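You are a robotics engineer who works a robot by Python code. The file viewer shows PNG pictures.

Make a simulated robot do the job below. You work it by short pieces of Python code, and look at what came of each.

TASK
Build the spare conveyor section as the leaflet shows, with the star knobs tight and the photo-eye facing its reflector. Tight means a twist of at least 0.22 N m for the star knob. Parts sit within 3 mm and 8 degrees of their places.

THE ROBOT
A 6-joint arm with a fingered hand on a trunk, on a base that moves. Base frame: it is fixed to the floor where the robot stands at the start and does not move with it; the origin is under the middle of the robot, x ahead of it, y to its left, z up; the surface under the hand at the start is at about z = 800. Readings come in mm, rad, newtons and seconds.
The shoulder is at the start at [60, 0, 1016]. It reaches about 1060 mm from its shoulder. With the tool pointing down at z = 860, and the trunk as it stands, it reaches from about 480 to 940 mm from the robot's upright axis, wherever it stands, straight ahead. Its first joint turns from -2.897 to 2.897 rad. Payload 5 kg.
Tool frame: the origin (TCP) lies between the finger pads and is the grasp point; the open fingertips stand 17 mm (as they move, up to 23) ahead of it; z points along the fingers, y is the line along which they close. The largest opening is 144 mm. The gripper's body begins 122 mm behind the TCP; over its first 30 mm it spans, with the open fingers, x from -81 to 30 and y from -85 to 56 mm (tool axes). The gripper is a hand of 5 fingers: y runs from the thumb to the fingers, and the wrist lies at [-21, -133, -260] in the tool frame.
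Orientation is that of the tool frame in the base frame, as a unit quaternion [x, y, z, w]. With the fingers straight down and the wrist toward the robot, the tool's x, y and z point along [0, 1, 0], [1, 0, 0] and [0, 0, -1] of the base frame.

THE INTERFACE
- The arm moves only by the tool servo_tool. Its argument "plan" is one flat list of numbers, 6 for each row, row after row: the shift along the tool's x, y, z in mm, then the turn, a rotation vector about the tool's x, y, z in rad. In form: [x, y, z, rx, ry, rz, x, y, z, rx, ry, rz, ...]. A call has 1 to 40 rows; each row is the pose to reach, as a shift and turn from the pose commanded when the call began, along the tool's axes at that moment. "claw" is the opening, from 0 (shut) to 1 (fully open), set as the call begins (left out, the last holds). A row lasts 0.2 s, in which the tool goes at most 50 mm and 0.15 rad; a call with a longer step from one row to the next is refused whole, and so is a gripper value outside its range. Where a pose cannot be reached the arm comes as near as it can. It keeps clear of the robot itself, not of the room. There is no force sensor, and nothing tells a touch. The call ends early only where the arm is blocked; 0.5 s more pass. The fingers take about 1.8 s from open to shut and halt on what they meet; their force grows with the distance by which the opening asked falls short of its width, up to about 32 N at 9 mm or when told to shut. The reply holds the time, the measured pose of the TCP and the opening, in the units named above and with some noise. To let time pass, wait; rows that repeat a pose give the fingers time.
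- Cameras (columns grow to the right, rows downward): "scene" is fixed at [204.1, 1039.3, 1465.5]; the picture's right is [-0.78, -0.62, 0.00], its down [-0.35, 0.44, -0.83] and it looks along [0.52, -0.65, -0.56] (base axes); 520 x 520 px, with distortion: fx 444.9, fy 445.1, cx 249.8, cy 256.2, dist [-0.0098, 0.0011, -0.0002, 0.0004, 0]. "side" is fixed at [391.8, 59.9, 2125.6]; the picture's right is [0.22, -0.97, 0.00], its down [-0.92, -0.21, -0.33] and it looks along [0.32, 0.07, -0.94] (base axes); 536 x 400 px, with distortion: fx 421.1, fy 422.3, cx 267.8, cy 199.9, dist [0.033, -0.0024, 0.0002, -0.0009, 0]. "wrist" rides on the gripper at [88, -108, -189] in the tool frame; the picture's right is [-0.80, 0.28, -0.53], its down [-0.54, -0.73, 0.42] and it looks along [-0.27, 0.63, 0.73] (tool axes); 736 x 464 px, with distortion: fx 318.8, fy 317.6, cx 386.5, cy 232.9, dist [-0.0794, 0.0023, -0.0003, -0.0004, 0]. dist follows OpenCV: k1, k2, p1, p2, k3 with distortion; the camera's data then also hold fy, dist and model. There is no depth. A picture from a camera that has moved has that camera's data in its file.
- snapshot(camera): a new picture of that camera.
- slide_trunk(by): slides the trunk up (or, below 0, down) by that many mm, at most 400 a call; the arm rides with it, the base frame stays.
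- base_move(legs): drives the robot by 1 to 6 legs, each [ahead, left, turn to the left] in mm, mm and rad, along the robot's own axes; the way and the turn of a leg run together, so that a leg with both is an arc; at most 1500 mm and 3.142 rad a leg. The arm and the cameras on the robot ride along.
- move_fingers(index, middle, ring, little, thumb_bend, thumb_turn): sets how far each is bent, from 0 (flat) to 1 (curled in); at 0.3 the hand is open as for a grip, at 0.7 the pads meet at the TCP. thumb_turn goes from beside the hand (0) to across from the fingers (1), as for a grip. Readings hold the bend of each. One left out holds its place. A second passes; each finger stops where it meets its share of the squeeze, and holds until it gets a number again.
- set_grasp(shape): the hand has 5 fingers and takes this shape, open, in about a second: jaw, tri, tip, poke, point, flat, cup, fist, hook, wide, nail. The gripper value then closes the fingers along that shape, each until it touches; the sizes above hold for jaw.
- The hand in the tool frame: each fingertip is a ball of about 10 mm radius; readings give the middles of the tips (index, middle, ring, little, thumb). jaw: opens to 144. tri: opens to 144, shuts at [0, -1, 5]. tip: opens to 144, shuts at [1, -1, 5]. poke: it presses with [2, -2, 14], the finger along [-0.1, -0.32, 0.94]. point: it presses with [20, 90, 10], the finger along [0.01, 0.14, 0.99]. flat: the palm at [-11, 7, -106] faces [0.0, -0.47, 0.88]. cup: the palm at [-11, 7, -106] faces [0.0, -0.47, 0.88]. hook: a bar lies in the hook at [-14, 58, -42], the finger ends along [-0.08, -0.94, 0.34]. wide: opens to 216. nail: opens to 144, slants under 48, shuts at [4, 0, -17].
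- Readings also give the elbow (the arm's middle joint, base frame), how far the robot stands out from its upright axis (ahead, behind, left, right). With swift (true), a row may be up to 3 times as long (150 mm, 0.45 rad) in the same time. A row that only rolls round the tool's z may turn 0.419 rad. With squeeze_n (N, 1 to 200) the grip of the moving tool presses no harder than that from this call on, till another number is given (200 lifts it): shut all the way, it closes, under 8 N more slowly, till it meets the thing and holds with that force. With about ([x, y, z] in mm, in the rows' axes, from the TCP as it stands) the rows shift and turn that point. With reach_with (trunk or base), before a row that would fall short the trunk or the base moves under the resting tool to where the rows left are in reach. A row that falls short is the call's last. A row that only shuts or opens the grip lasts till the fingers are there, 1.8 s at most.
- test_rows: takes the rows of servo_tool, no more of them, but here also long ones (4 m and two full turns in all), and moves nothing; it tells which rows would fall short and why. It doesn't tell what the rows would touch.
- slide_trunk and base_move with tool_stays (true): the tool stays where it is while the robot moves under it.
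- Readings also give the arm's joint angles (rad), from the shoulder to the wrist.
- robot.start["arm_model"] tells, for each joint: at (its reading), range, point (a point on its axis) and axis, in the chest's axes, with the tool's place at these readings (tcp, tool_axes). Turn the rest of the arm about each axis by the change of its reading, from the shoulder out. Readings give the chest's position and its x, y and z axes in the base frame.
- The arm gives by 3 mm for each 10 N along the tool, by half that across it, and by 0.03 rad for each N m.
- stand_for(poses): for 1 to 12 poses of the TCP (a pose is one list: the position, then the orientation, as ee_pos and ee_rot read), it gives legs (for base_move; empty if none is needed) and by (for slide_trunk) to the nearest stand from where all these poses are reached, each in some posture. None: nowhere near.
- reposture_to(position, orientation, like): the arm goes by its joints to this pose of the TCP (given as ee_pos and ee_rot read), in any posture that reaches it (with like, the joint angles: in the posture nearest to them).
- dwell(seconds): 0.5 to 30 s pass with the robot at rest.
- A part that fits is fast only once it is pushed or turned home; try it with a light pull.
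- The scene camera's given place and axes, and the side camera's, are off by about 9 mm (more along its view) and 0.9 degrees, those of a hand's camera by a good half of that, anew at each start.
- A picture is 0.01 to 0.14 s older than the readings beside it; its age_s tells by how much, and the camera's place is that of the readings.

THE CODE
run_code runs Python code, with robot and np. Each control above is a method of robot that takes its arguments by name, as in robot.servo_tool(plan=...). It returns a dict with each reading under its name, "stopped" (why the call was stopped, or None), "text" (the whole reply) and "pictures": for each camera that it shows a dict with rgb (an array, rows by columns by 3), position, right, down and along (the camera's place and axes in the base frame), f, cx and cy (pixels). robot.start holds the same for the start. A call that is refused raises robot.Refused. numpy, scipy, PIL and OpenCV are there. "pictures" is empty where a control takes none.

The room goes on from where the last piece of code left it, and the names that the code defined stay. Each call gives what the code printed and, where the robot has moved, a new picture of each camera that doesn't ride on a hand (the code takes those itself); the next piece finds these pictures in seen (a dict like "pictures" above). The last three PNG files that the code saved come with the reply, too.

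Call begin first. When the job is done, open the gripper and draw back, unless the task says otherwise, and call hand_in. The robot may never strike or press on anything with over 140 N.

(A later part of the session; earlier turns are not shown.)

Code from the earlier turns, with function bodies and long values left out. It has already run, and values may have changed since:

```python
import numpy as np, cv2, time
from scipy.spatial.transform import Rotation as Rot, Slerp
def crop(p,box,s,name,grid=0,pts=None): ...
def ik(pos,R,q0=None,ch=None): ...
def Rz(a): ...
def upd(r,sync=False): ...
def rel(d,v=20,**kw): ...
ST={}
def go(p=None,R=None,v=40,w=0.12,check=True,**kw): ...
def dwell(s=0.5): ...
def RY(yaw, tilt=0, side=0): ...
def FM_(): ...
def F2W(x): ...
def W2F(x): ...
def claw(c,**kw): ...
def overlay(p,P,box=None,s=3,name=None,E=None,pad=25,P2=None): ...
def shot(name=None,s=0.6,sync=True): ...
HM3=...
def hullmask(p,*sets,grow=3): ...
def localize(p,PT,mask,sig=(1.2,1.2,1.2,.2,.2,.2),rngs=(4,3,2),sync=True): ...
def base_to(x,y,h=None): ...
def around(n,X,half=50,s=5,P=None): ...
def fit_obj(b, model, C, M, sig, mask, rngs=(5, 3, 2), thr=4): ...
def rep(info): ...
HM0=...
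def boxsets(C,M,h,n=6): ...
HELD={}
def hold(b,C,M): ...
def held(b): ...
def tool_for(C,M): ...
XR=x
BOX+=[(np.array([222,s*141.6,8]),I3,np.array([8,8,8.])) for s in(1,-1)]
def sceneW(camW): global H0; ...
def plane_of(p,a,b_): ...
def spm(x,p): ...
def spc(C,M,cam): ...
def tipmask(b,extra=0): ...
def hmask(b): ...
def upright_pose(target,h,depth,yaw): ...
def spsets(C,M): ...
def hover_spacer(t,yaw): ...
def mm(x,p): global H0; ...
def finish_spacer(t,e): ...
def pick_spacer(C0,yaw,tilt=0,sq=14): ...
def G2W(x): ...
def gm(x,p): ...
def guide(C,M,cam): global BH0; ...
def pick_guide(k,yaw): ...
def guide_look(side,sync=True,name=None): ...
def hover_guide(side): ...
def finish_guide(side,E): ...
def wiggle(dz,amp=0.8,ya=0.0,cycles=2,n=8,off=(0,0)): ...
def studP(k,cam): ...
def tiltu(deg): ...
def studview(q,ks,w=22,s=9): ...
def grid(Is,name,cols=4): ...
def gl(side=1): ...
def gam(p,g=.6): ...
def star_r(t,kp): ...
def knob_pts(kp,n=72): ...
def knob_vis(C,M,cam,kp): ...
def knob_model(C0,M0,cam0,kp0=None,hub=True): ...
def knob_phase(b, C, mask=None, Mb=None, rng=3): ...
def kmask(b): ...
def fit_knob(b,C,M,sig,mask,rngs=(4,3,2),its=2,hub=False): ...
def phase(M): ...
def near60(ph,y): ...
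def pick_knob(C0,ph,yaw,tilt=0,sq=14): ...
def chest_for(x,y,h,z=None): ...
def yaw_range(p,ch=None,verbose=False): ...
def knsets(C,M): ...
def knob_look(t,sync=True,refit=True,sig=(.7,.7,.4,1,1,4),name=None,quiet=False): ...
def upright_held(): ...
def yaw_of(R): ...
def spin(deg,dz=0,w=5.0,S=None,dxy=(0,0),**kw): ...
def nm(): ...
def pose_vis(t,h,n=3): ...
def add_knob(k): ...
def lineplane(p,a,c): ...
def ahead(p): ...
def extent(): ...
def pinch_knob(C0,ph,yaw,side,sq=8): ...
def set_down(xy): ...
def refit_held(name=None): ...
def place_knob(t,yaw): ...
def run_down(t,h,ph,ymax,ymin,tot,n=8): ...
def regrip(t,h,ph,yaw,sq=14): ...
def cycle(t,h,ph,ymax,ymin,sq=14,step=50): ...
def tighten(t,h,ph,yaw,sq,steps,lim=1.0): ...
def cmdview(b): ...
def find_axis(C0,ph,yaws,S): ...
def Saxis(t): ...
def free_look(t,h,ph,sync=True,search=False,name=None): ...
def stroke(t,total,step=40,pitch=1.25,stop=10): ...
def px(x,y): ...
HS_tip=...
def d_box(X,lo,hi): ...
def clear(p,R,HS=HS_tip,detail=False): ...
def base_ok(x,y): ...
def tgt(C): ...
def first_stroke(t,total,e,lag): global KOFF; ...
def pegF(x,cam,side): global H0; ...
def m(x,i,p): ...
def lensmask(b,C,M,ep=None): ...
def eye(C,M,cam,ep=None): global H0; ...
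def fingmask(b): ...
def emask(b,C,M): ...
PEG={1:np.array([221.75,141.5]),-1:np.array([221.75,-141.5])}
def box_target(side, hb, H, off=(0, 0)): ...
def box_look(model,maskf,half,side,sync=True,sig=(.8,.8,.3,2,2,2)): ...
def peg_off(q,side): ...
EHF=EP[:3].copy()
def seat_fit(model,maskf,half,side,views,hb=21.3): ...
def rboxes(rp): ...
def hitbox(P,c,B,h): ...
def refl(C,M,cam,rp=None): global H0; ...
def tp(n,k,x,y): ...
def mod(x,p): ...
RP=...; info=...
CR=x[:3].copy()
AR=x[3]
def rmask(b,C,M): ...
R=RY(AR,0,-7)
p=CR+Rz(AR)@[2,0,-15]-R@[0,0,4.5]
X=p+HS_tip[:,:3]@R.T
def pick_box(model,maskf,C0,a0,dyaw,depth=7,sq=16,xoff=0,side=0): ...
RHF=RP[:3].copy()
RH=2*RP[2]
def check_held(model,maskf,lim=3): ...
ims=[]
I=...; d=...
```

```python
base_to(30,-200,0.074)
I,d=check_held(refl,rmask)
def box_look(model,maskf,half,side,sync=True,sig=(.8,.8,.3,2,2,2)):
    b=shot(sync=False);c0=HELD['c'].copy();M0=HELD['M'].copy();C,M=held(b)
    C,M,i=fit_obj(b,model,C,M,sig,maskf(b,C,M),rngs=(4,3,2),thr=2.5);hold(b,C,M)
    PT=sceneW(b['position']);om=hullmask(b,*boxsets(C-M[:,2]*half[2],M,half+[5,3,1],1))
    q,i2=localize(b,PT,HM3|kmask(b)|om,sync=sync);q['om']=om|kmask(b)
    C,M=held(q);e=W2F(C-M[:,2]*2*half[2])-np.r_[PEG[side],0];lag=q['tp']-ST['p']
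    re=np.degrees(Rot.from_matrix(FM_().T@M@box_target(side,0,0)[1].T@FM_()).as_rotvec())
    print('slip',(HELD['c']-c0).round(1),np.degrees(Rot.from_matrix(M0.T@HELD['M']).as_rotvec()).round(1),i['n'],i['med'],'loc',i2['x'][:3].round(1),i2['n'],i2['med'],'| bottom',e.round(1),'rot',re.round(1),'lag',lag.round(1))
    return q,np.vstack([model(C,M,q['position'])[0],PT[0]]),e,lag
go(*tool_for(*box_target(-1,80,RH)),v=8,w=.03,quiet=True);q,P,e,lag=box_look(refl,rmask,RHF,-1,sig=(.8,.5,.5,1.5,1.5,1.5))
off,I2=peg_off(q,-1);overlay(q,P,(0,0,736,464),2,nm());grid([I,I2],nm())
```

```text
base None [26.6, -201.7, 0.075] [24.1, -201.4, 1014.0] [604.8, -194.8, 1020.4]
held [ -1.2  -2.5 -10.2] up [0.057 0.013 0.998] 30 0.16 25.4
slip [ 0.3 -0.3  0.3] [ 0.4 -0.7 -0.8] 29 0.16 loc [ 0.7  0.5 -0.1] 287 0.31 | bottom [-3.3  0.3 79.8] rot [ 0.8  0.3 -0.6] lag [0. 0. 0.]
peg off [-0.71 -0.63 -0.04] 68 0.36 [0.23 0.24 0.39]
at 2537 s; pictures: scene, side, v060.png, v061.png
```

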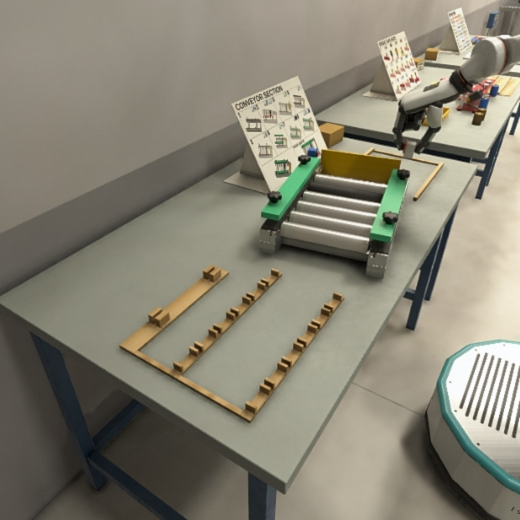

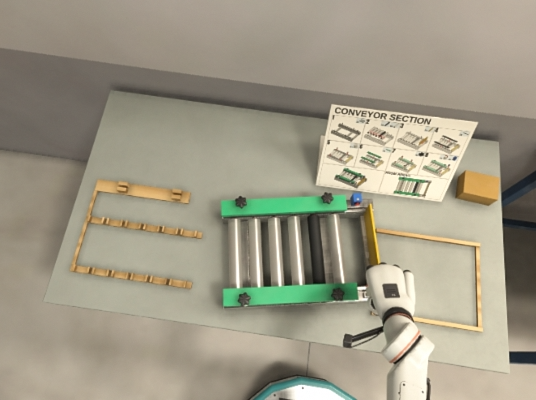

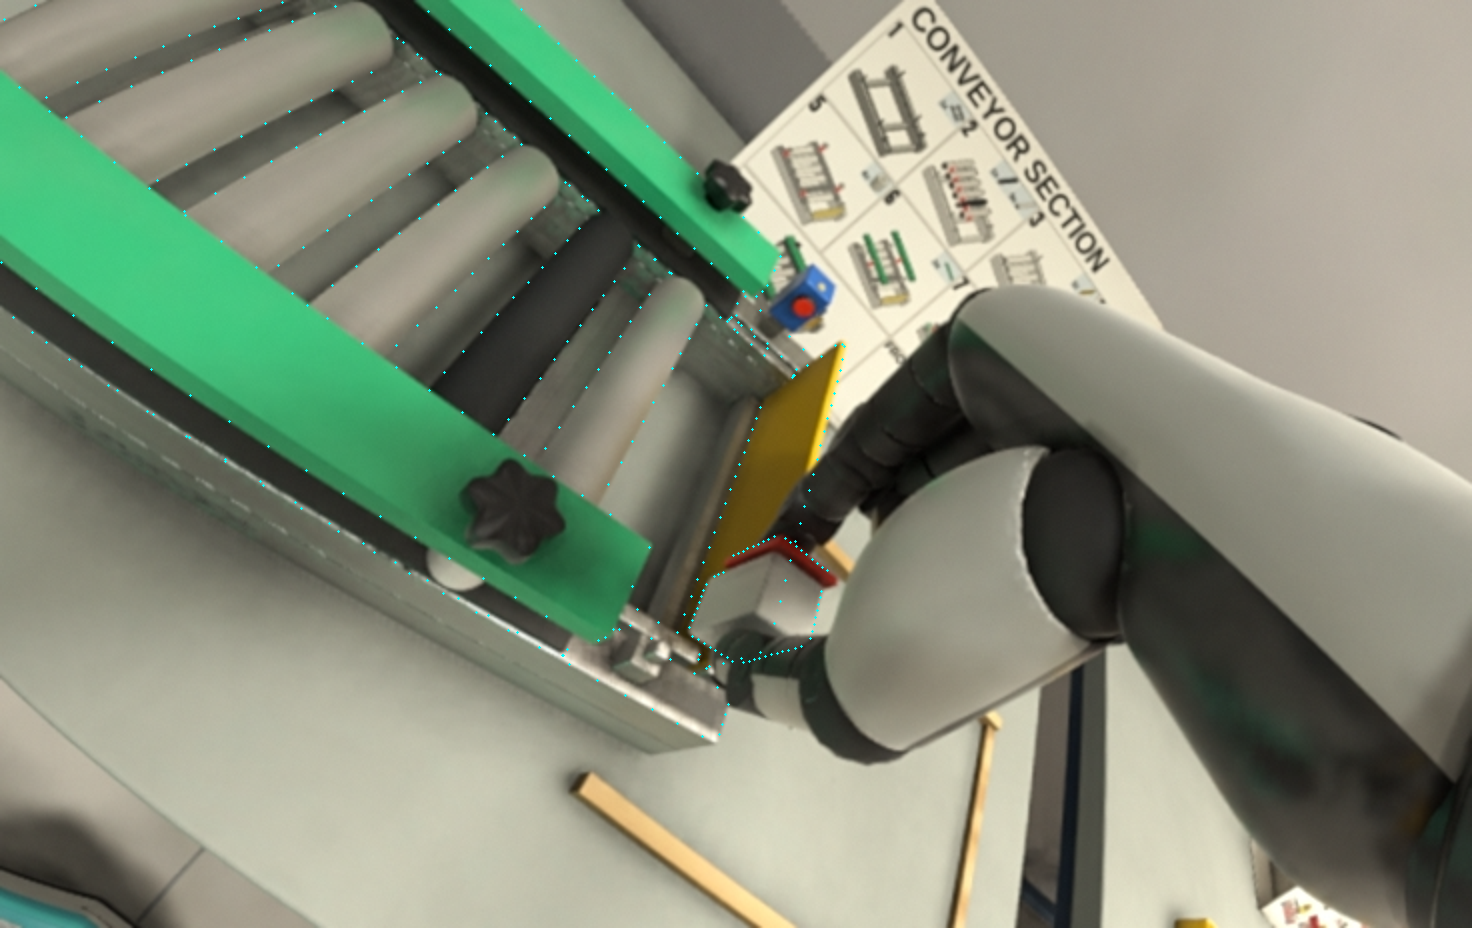

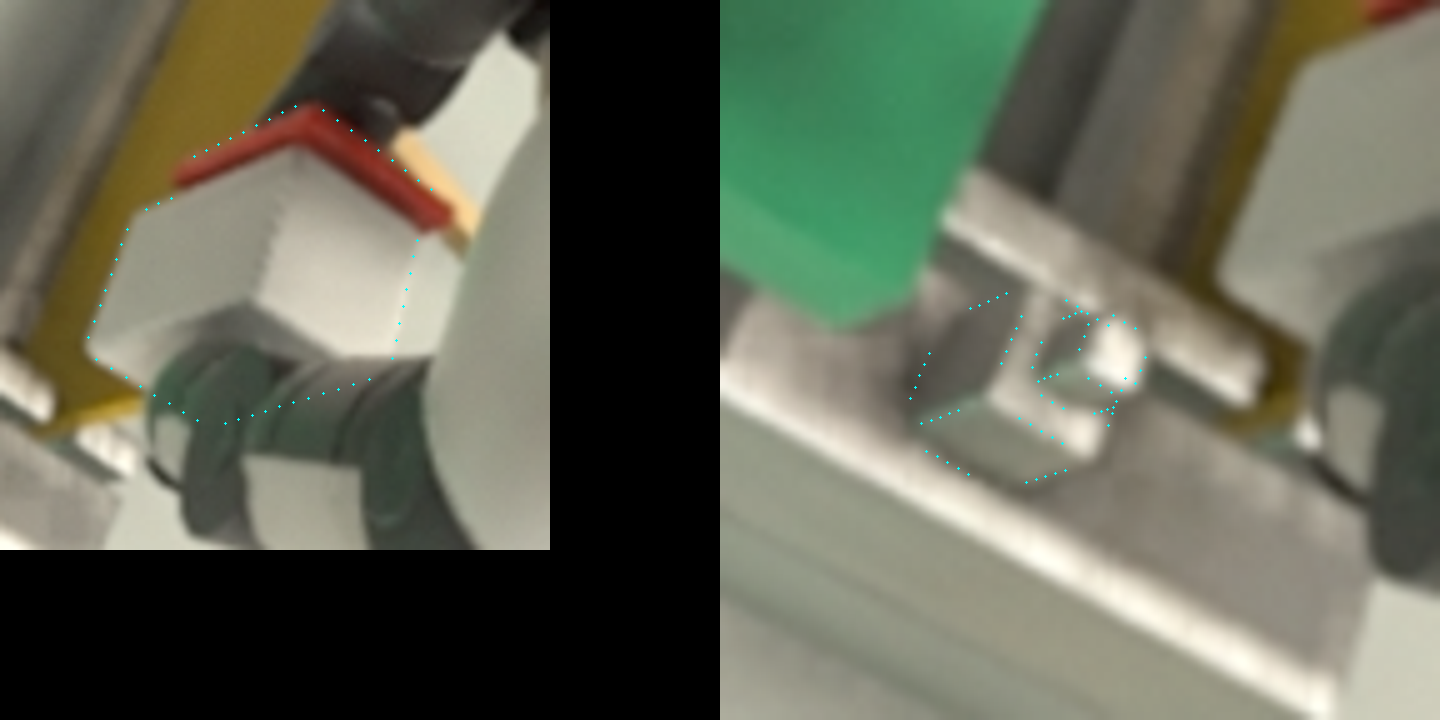

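```python
OFFP=np.array([-.4,-.6]);SB=(.6,.4,.5,1,1,1)
for it in range(4):
    go(*tool_for(*box_target(-1,36,RH,OFFP)),v=6,w=.02,quiet=True);q,P,e,lag=box_look(refl,rmask,RHF,-1,sig=SB)
    if np.linalg.norm(e[:2]-OFFP)<.7:break
for k in range(7):
    rel(FM_()@np.r_[.4*(OFFP-e[:2]),-2.7],v=1.4,quiet=True);q,P,e,lag=box_look(refl,rmask,RHF,-1,sync=False,sig=SB)
    if lag[2]>1.8 or e[2]<21:break
print(HELD['c']);overlay(gam(q,.8),P,(310,240,450,380),6,nm())
```

```text
slip [-0. -0.  0.] [ 0.  -0.2 -0.4] 24 0.15 loc [-0.1  1.3  0.7] 237 0.37 | bottom [ 0.4 -0.3 36.1] rot [ 0.2  0.1 -0.5] lag [0. 0. 0.]
slip [-0.   0.1 -0.2] [-0.3  0.2 -0.2] 27 0.2 loc [1.5 0.5 0.8] 231 0.35 | bottom [ 0.5 -0.2 35.5] rot [-0.4 -0.5 -0.3] lag [0. 0. 0.]
slip [-0.1 -0.1 -0.1] [-0.1  0.1 -0.4] 28 0.25 loc [-1.1  1.5 -0.1] 231 0.35 | bottom [-0.6 -1.  36.5] rot [ 0.   0.  -0.2] lag [0. 0. 0.]
slip [-0.  -0.1  0. ] [-0.2 -0.1 -0.7] 29 0.22 loc [-1.   0.5  0.2] 229 0.32 | bottom [-0.1 -1.6 33.8] rot [ 0.1 -0.2 -0.9] lag [-0.7 -0.5  0. ]
slip [-0.   0.1  0.1] [-0.9  0.   0.2] 28 0.21 loc [ 0.2 -0.1  1.1] 227 0.34 | bottom [-0.3 -1.2 31.9] rot [-0.1 -1.  -0.7] lag [-0.8  0.2  0.8]
slip [0.1 0.  0.1] [-0.8  0.4 -0.1] 28 0.27 loc [0.6 1.7 1. ] 230 0.35 | bottom [-0.  -0.6 28.2] rot [-0.4 -1.8 -0.9] lag [-0.3  0.6  0. ]
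slip [ 0.1  0.3 -0. ] [-0.1 -0.1 -0.1] 29 0.16 loc [0.4 0.2 1.5] 221 0.31 | bottom [ 0.6 -0.8 25.7] rot [-0.2 -1.9 -0.9] lag [-0.6 -0.4  0.1]
slip [ 0.1  0.4 -0.1] [-1.   0.   0.3] 29 0.16 loc [-0.3  1.1  0.4] 223 0.27 | bottom [ 0.2 -0.1 23.7] rot [-0.2 -2.9 -0.7] lag [-0.6  0.3  0.7]
slip [-0.3 -0.1 -0.4] [0.2 0.3 0.2] 29 0.23 loc [0.1 0.1 1.8] 213 0.31 | bottom [ 1.1 -0.4 21.7] rot [-0.6 -2.6 -0.5] lag [ 0.  -0.8  1. ]
slip [-0.2  0.1 -0.4] [ 0.7 -0.1  0. ] 28 0.35 loc [-0.1 -0.1  0.3] 212 0.28 | bottom [ 0.3  0.2 19.9] rot [-0.4 -2.  -0.6] lag [ 0.5 -0.7  1.5]
[ -1.237  -2.196 -10.803]
at 2551 s; pictures: scene, side, v062.png
```

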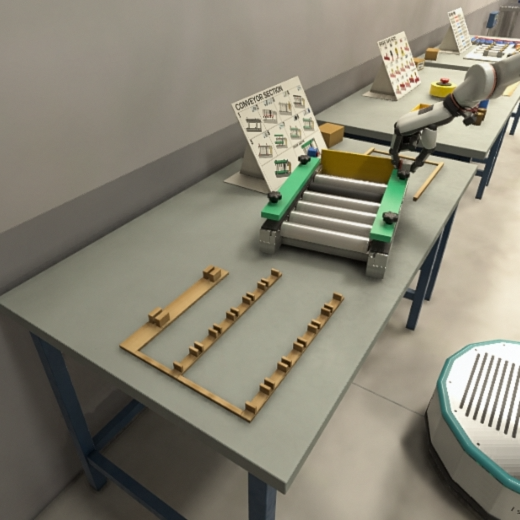

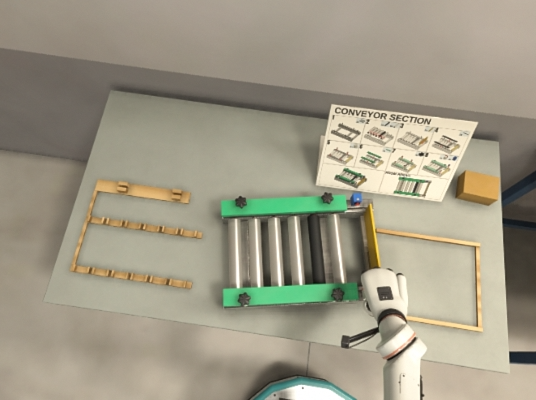

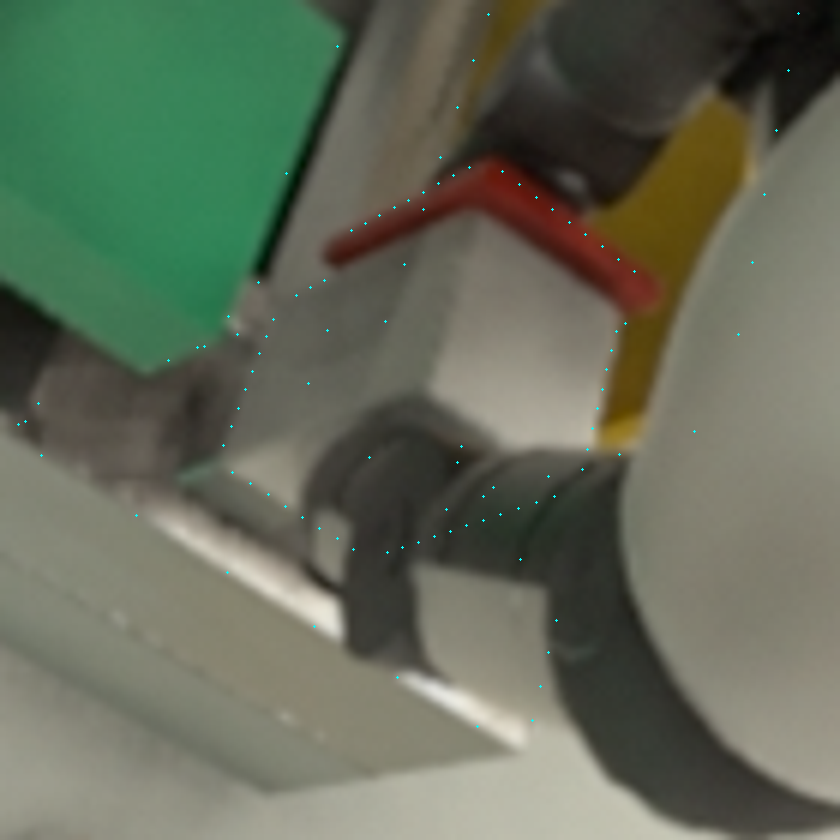

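```python
for k in range(2):
    rel([0,0,-1.7],v=1,quiet=True);q,P,e,lag=box_look(refl,rmask,RHF,-1,sync=False,sig=SB)
    if lag[2]>2.8:break
rel([0,0,2.2],v=1.5,quiet=True);claw(0.31);dwell(.5);rel([0,0,32],v=5,quiet=True);rel([0,0,25],v=10,quiet=True)
ims,V=seat_fit(refl,rmask,RHF,-1,[((40,-25,110),20),((65,-30,105),65),((60,30,110),-20),((60,0,110),-70)],hb=20.8)
grid(ims,nm())
```

```text
slip [-0.2  0.  -0.4] [ 0.5 -0.  -0. ] 29 0.25 loc [-0.  -0.1  0.2] 217 0.25 | bottom [ 0.2  0.1 20.1] rot [-0.3 -1.5 -0.6] lag [ 0.4 -0.8  3. ]
[ 0.7  0.3  0.8 -0.1  0.2  0.2] 318 0.33
[-0.8 -0.9  0.9 -0.2 -0.   0. ] 270 0.24
[-0.2 -0.4  0.3  0.1  0.2 -0.1] 185 0.4
[ 0.2 -1.   0.4  0.3  0.3 -0. ] 107 0.27
seat dev (u,v,z,rot) [-0.12 -0.05  0.32 -1.05 -0.16  0.87] 235 0.38 [0.33 0.36 0.6  0.38 0.27 0.39]
at 2570 s; pictures: scene, side, v063.png
```

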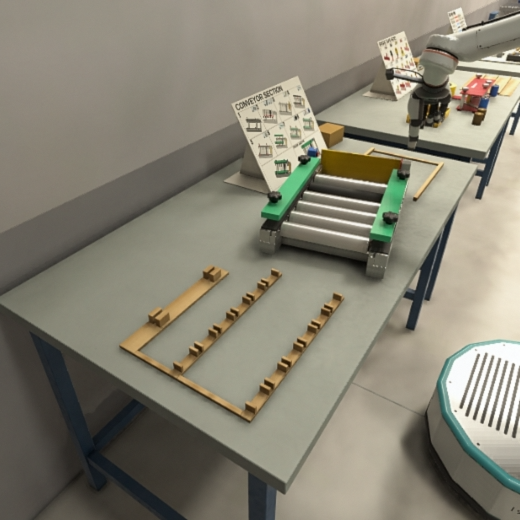

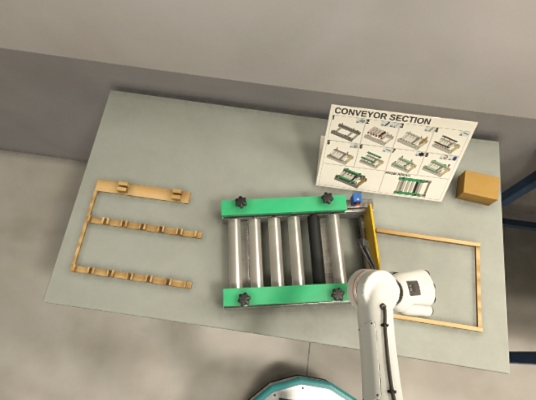

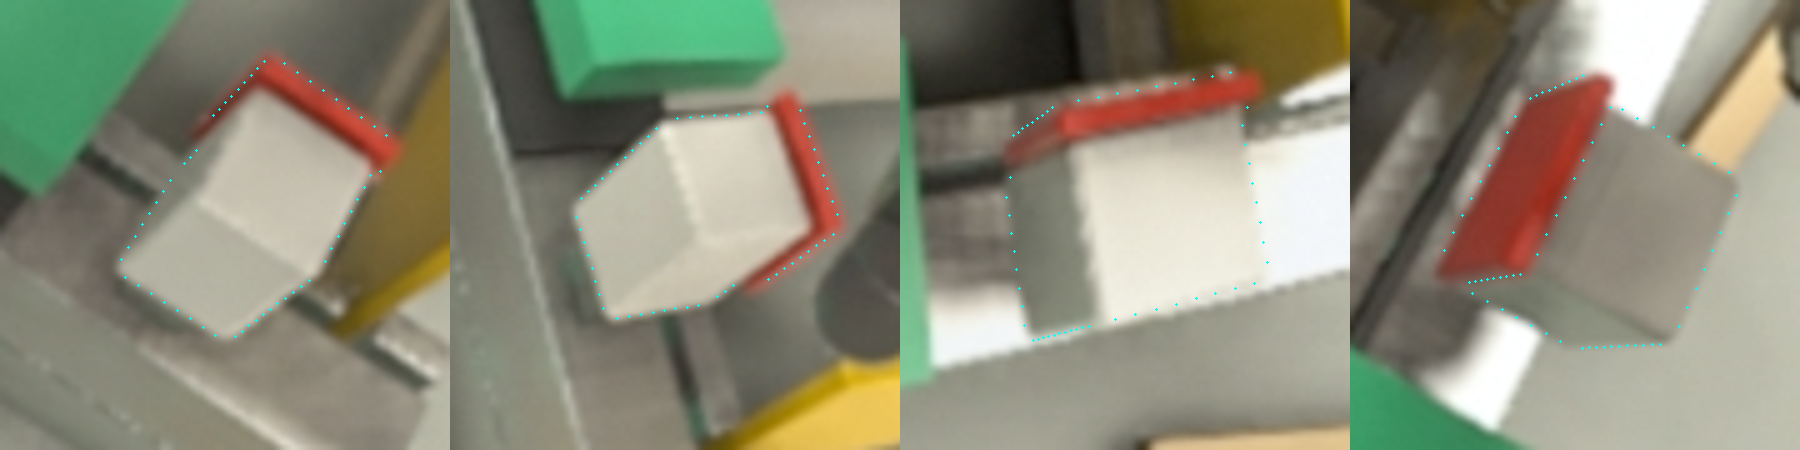

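```python
Cr,Mr=box_target(-1,21,RH);BOX.append((W2F(Cr)-[0,0,20.5],FM_().T@Mr,RHF+[4,2,2]))
go(F2W([221.75,-141.5,115]),RY(16),v=12,w=.1,quiet=True);r=upd(robot.set_grasp(shape='poke'));dwell(.5);print(ST['r']['fingertips'])
def loc(sync=True):
    b=shot(sync=False);q,i2=localize(b,sceneW(b['position']),HM3|HM0|hmask(b),sync=sync);return q
def press(uv,ztop,yaw=16,lagmax=6.5):
    R=RY(yaw);f=np.array(ST['r']['fingertips'])[0];tip=np.array([f[0],f[1],14.])
    go(F2W(np.r_[uv,ztop+12])-R@tip,R,v=8,quiet=True);q=loc();go(F2W(np.r_[uv,ztop+2])-R@tip,R,v=3,quiet=True)
    for k in range(7):
        rel([0,0,-2],v=1,quiet=True);q=loc(False);lag=q['tp']-ST['p'];f=np.array(ST['r']['fingertips'])[0]
        print('tip z %.1f'%(W2F(q['tp'])[2]-14),'lag',lag.round(1),'finger',f)
        if lag[2]>lagmax or f[2]<0:break
    I=crop(gam(q,.8),(290,200,470,400),4,None)
    rel([0,0,14],v=4,quiet=True);rel([0,0,35],v=12,quiet=True);return I
press(np.array([221.75,-143]),62.2).save(nm())
```

```text
[[3.3, 1.2, 5.0], [-12.3, -4.9, -67.0], [-35.9, -10.1, -77.6], [-52.0, -11.8, -88.1], [8.8, -3.5, -58.1]]
tip z 64.3 lag [ 0.6 -0.5  2.1] finger [ 3.6 -0.5  3.9]
tip z 64.9 lag [ 0.4 -0.2  4.7] finger [ 3.6 -0.1  4. ]
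tip z 65.4 lag [ 0.2 -0.2  7.2] finger [ 3.6 -0.1  4. ]
at 2585 s; pictures: scene, side, v064.png
```

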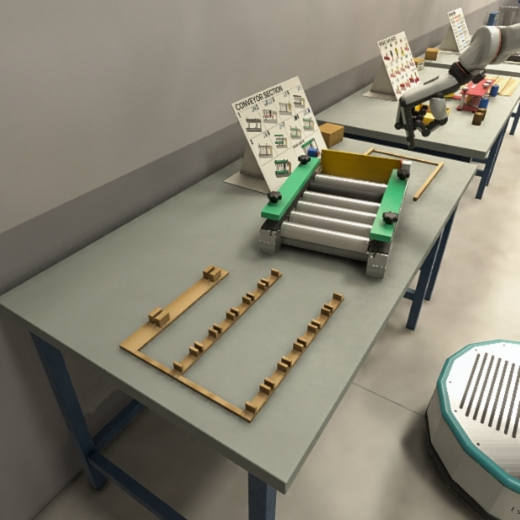

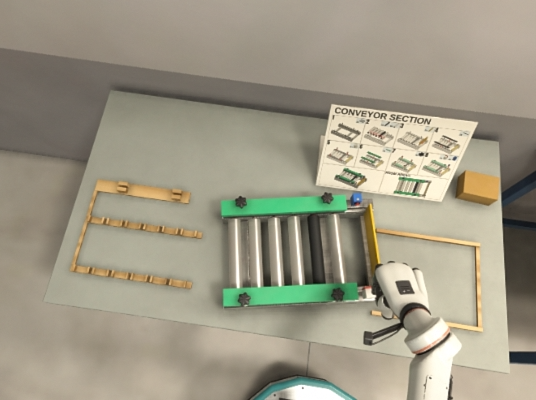

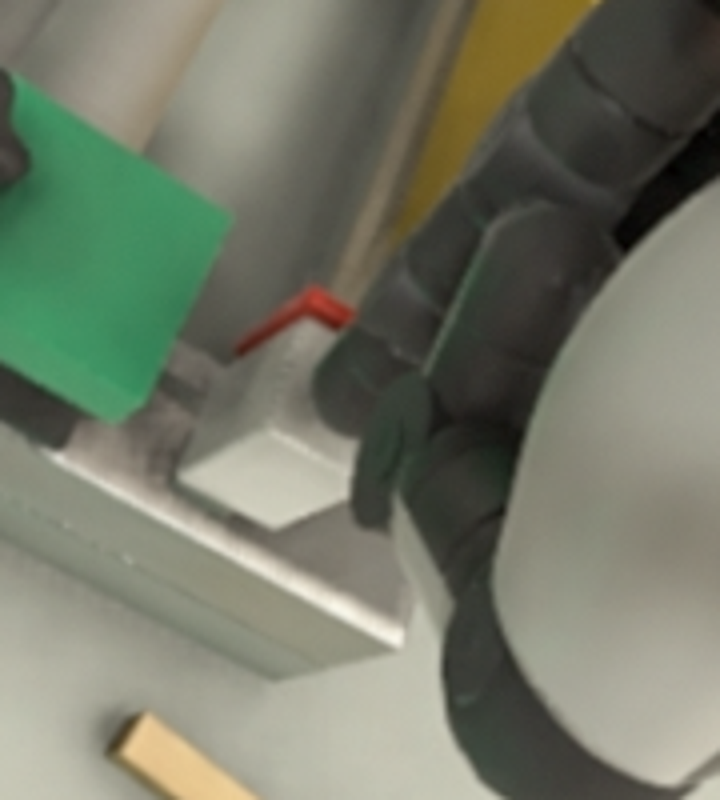

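```python
go([ST['p'][0],ST['p'][1],1015],v=15,quiet=True)
base_to(190,-130,0.074)
go(F2W([221.75,141.5,135]),RY(16),v=20,quiet=True)
press(np.array([221.75,144]),63.5,lagmax=6).save(nm())
```

```text
base None [186.7, -130.2, 0.068] [188.7, -132.1, 1013.7] [772.6, -136.7, 1013.4]
tip z 64.5 lag [-0.6  0.7  1. ] finger [ 3.4 -0.2  4.7]
tip z 63.7 lag [-0.9  0.7  2.2] finger [ 3.4 -0.2  4.7]
tip z 63.6 lag [-0.7  1.   4.1] finger [3.4 0.4 4.2]
tip z 60.1 lag [0.4 0.4 2.6] finger [ 5.  -8.9 -0.3]
at 2601 s; pictures: scene, side, v065.png
```

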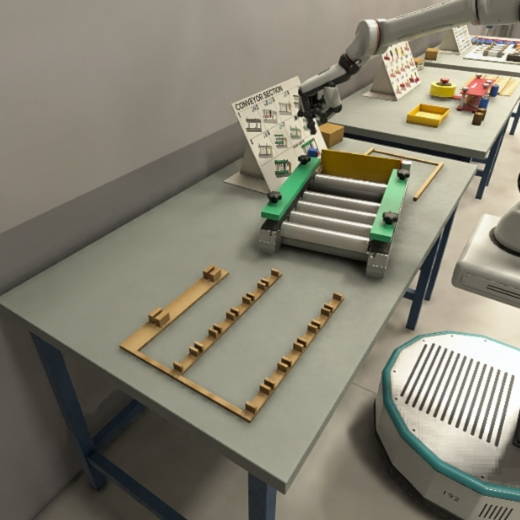

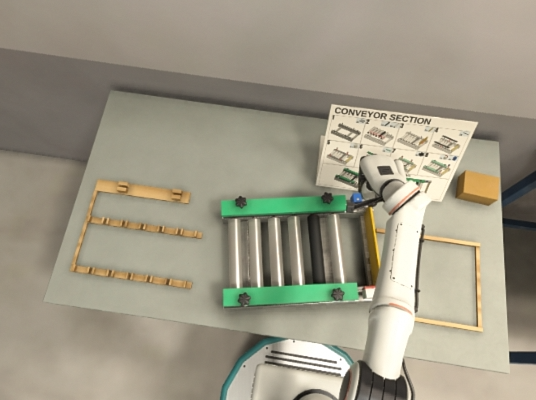

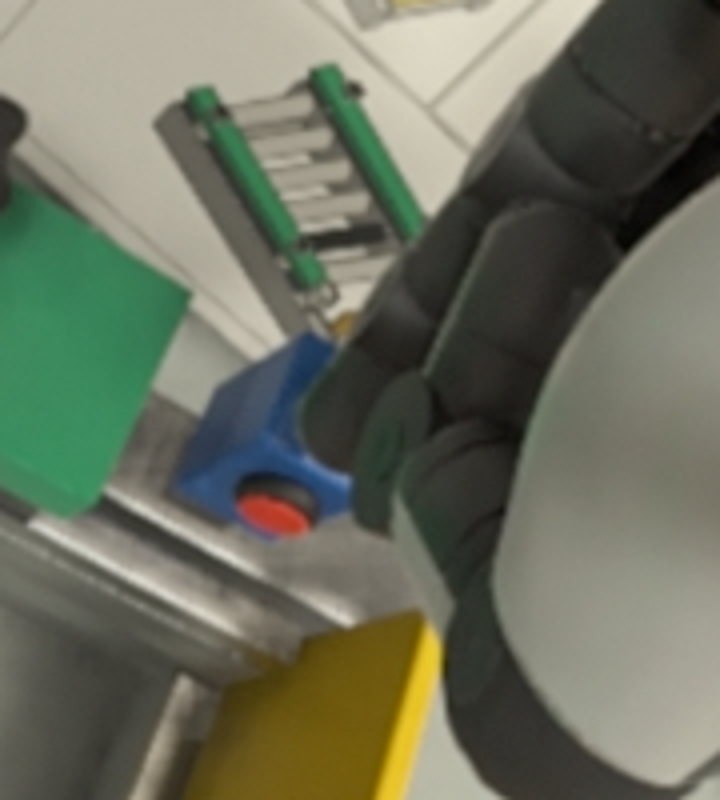

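```python
upd(robot.set_grasp(shape='tip'));claw(0.25)
ims,V=seat_fit(eye,emask,EHF,1,[((50,-40,110),10),((70,-30,108),60),((70,-20,108),90),((20,-50,112),-40)],hb=20.8)
grid(ims,nm())
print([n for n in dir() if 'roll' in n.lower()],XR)
```

```text
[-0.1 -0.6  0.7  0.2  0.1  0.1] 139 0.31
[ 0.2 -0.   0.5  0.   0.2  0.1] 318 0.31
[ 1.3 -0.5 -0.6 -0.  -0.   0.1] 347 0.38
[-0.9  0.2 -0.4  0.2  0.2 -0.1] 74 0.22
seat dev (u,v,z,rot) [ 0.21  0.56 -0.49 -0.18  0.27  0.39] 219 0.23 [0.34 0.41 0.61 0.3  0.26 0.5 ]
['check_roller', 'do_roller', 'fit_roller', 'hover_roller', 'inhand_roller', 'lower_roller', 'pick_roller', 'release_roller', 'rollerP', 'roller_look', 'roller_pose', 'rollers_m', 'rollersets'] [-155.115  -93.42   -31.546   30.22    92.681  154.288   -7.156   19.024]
at 2617 s; pictures: scene, side, v066.png
```

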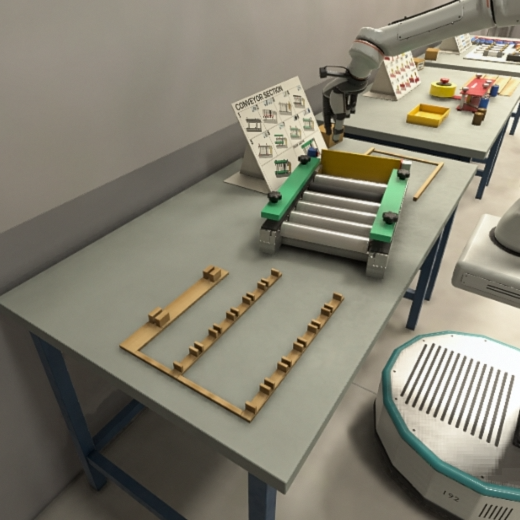

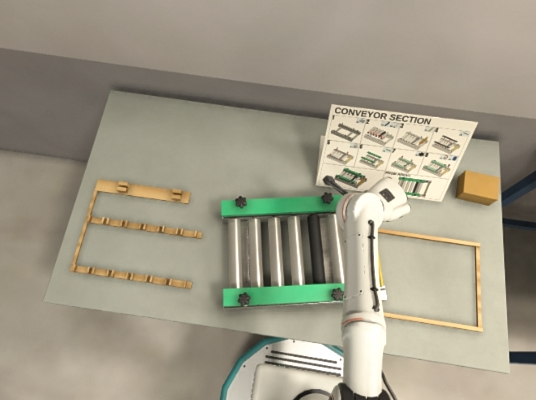

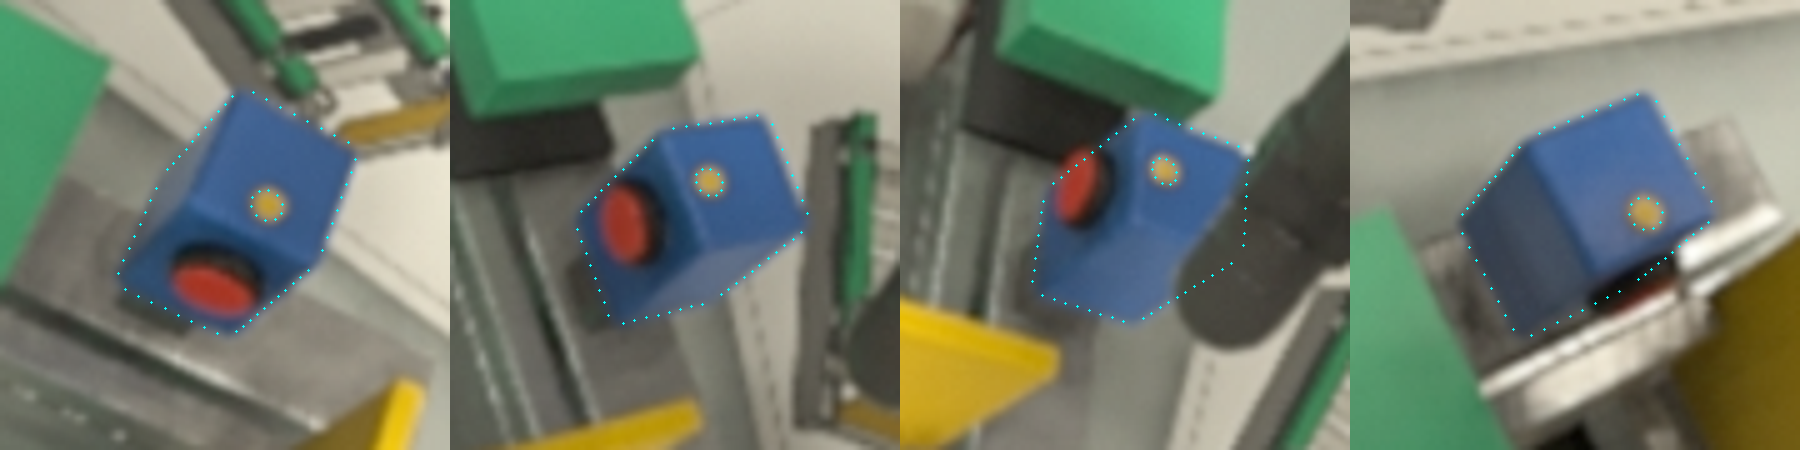

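```python
go([ST['p'][0]-40,ST['p'][1],1010],RY(0),v=15,w=.1,quiet=True)
base_to(110,-20,0.074)
FV=[]
for k,(uvz,yaw) in enumerate([((40,20,110),16),((190,20,110),30),((60,-90,110),-90),((-80,-90,110),-100)]):
    go(F2W(uvz),RY(yaw),v=20,w=.1,quiet=True);b=shot(sync=False);q,i2=localize(b,sceneW(b['position']),HM3|kmask(b));FV.append((q,kmask(q)));print(i2['x'].round(1),i2['n'],i2['med'])
for k in(0,1,3): overlay(FV[k][0],sceneW(FV[k][0]['position'])[0],(0,0,600,464),2.5,nm())
```

```text
base None [110.1, -20.0, 0.079] [111.6, -21.1, 1013.7] [719.2, -39.8, 1012.6]
[ 0.1  0.  -1.3  0.1  0.3  0.1] 188 0.17
[ 0.4 -0.2  0.2 -0.   0.1  0.1] 231 0.23
[-0.3 -0.7 -0.4  0.2  0.1 -0. ] 275 0.31
[-0.9 -1.   0.2  0.1  0.1  0. ] 358 0.28
at 2634 s; pictures: scene, side, v067.png, v068.png, v069.png
```

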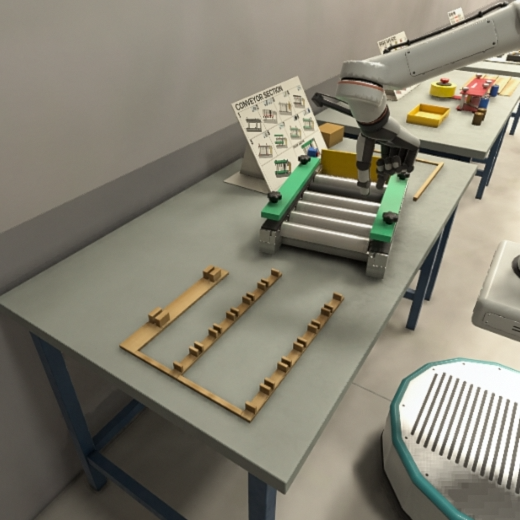

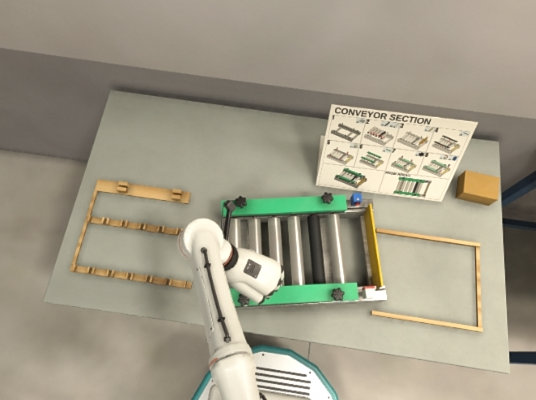

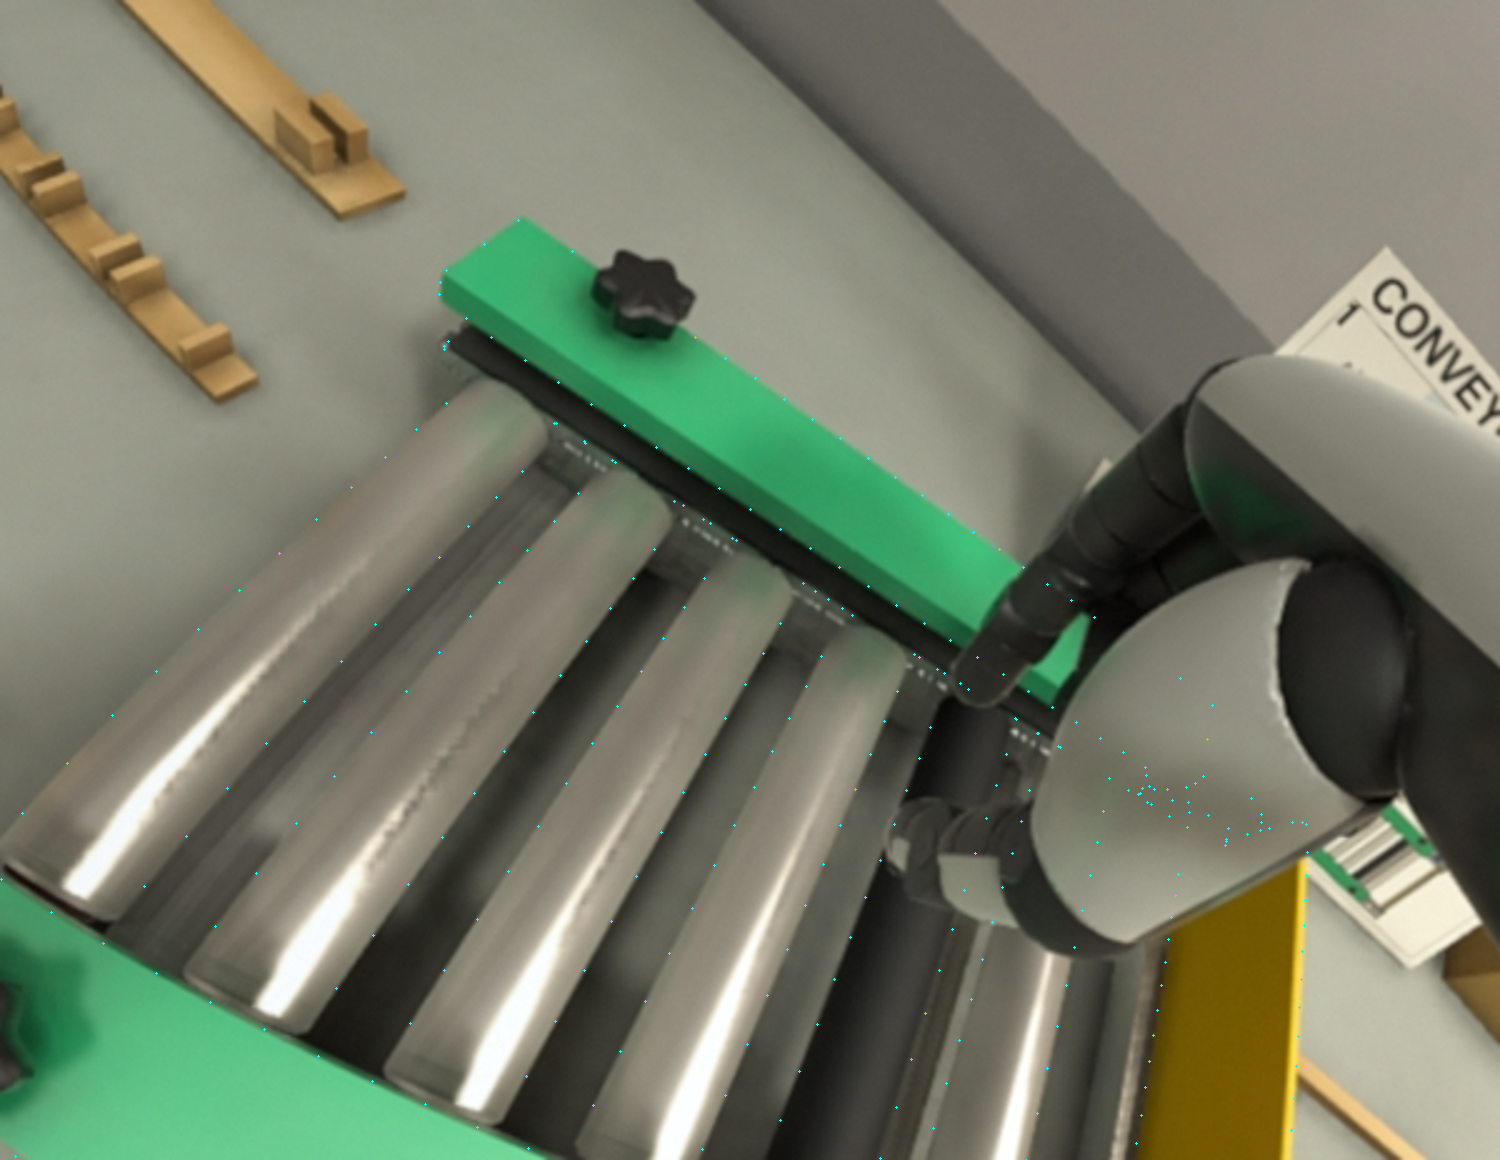

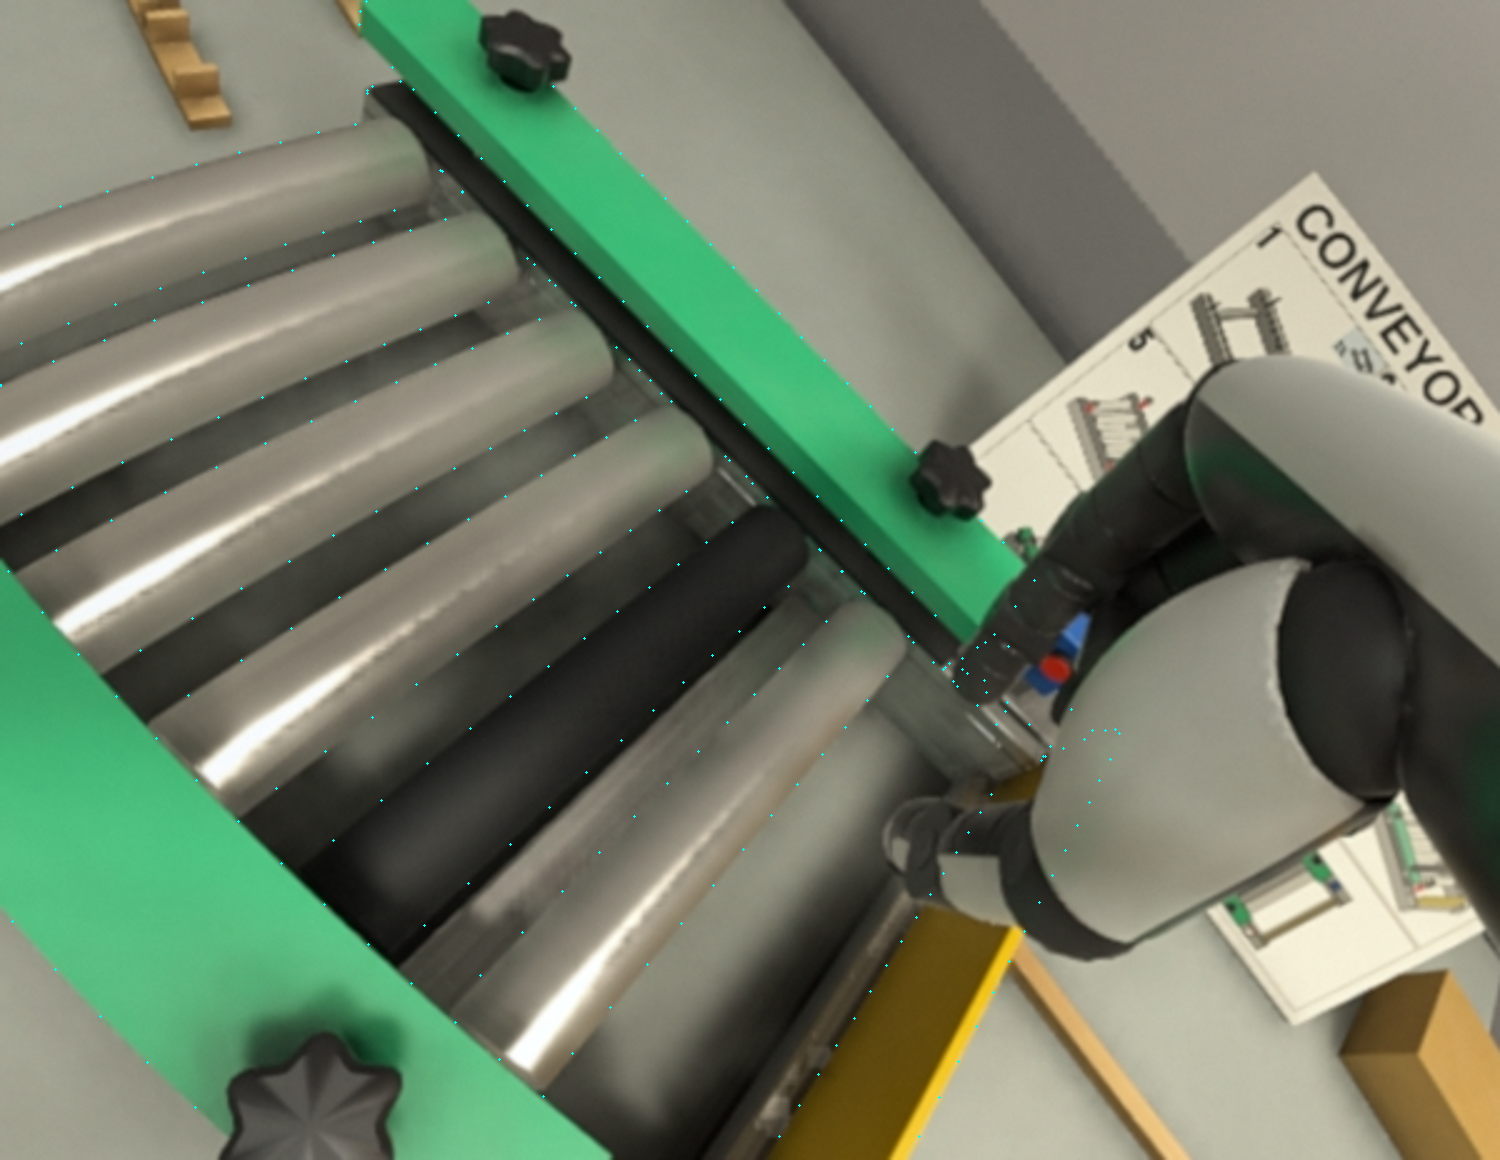

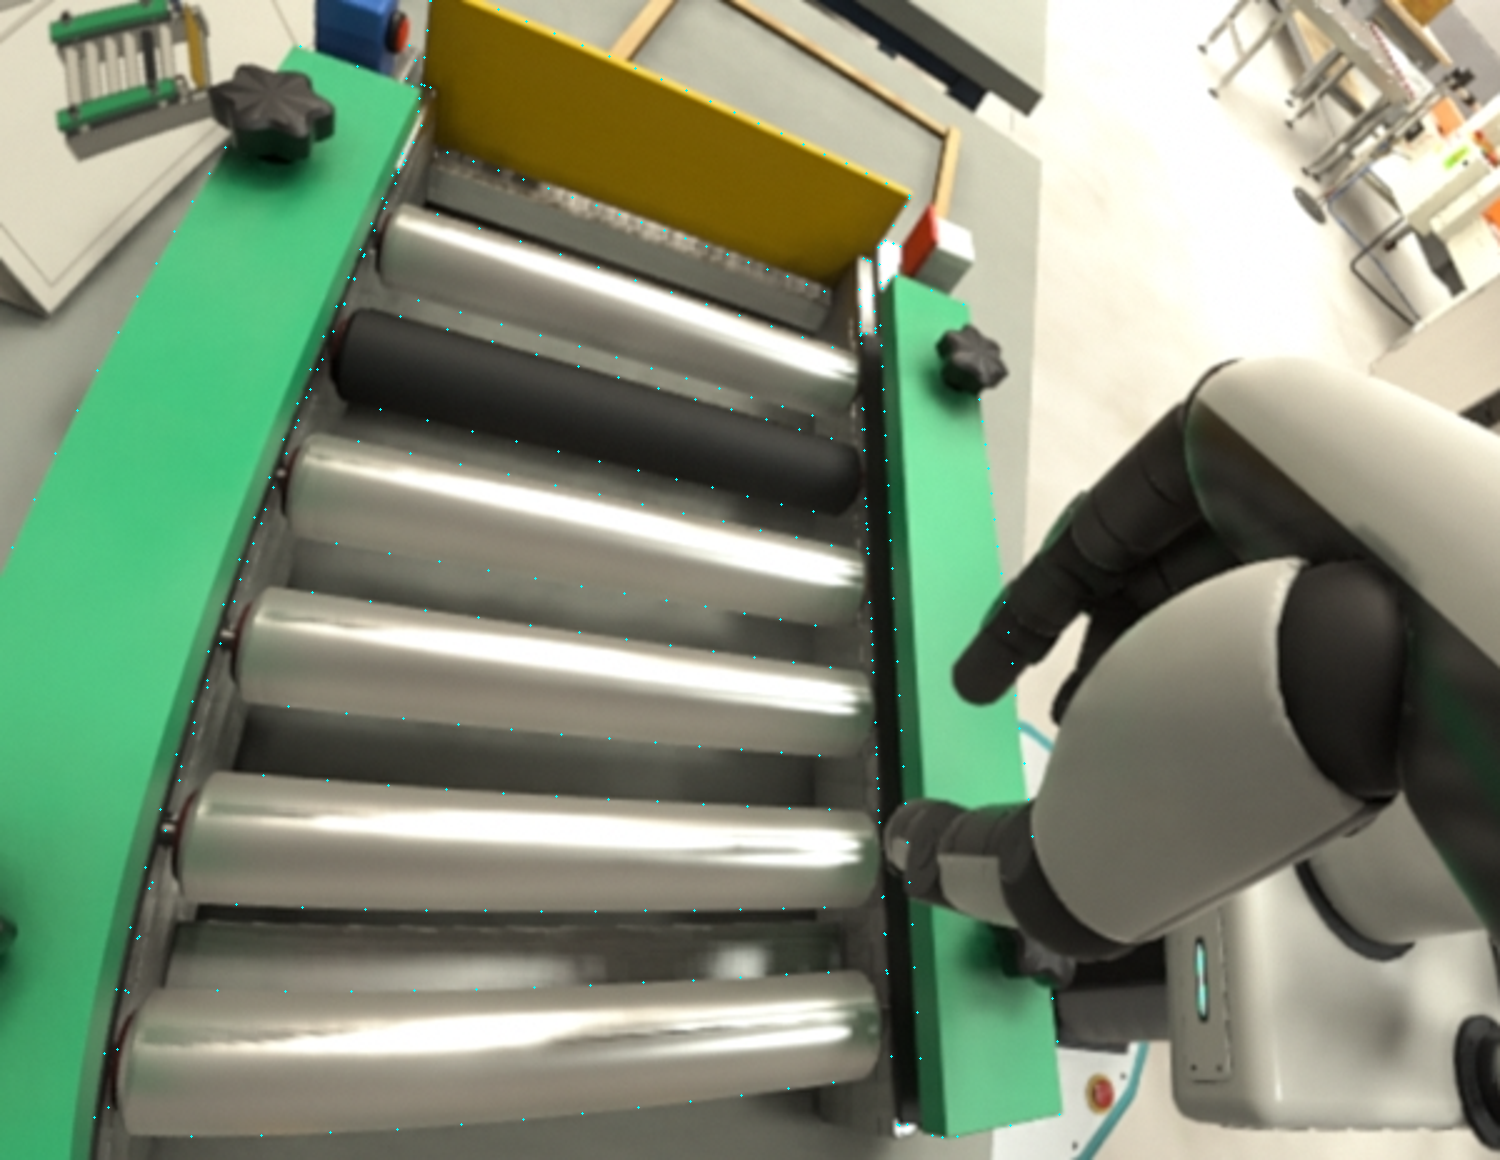

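```python
go([ST['p'][0],ST['p'][1],1060],v=15)
print(ST['p'], ST['r']['stopped'])
go([ST['p'][0],ST['p'][1],1060],RY(0),w=.1)
print(ST['p'], ST['r']['stopped'], ST['r']['joint angles'])
```

```text
at [ 579.9  103.  1060.5] err [1.8 1.4 0.5] [ 0.  -0.2  0. ] w 33.1 q [-0.47  0.09  0.    1.67 -1.31  2.28  1.46] t 2635.9
[ 578.063  101.622 1060.   ] None
at [ 577.8  100.3 1060.7] err [-0.3 -1.3  0.7] [ 0.2 -0.5 -0.2] w 33.1 q [-0.26 -0.46  0.    2.2  -0.53  0.93  0.23] t 2640.5
[ 578.063  101.622 1060.   ] None [-0.257, -0.461, 0.0, 2.197, -0.532, 0.932, 0.232]
at 2641 s; pictures: scene, side
```

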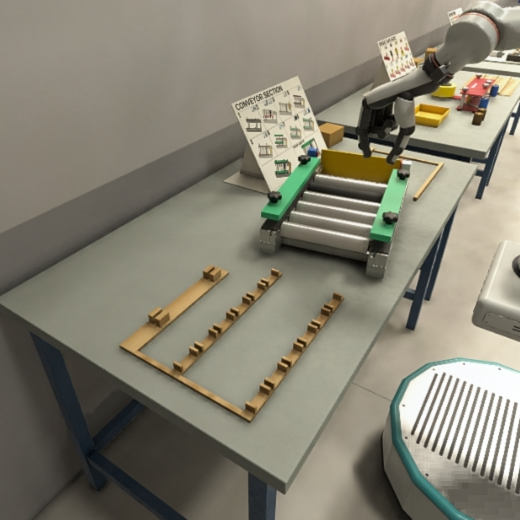

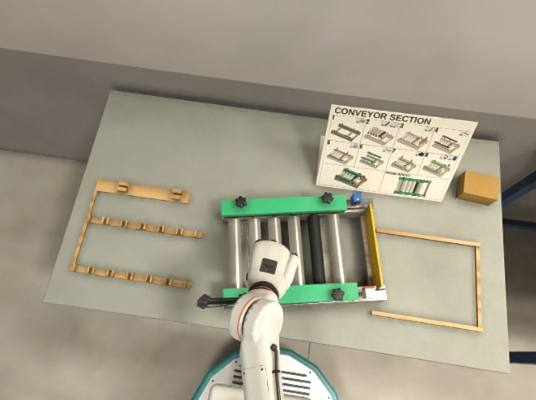

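```python
upd(robot.set_grasp(shape='jaw'))
claw(1,squeeze_n=200)
print(ST['p'], ST['r']['width'])
r=robot.snapshot(camera='wrist')
from PIL import Image
Image.fromarray(r['pictures']['wrist']['rgb']).resize((1472,928),Image.LANCZOS).save('final_wrist.png')
base_to(-40,-20,0.07)
print(ST['p'], ST['r']['stopped'], ST['r']['robot x, y, heading'])
```

```text
[ 578.063  101.622 1060.   ] 141.7
base None [-42.1, -18.5, 0.073] [-40.7, -21.3, 1014.0] [427.3, 96.7, 1061.0]
[ 427.45    96.3   1059.682] None [-42.2, -18.4, 0.073]
at 2644 s; pictures: scene, side, final_wrist.png
```

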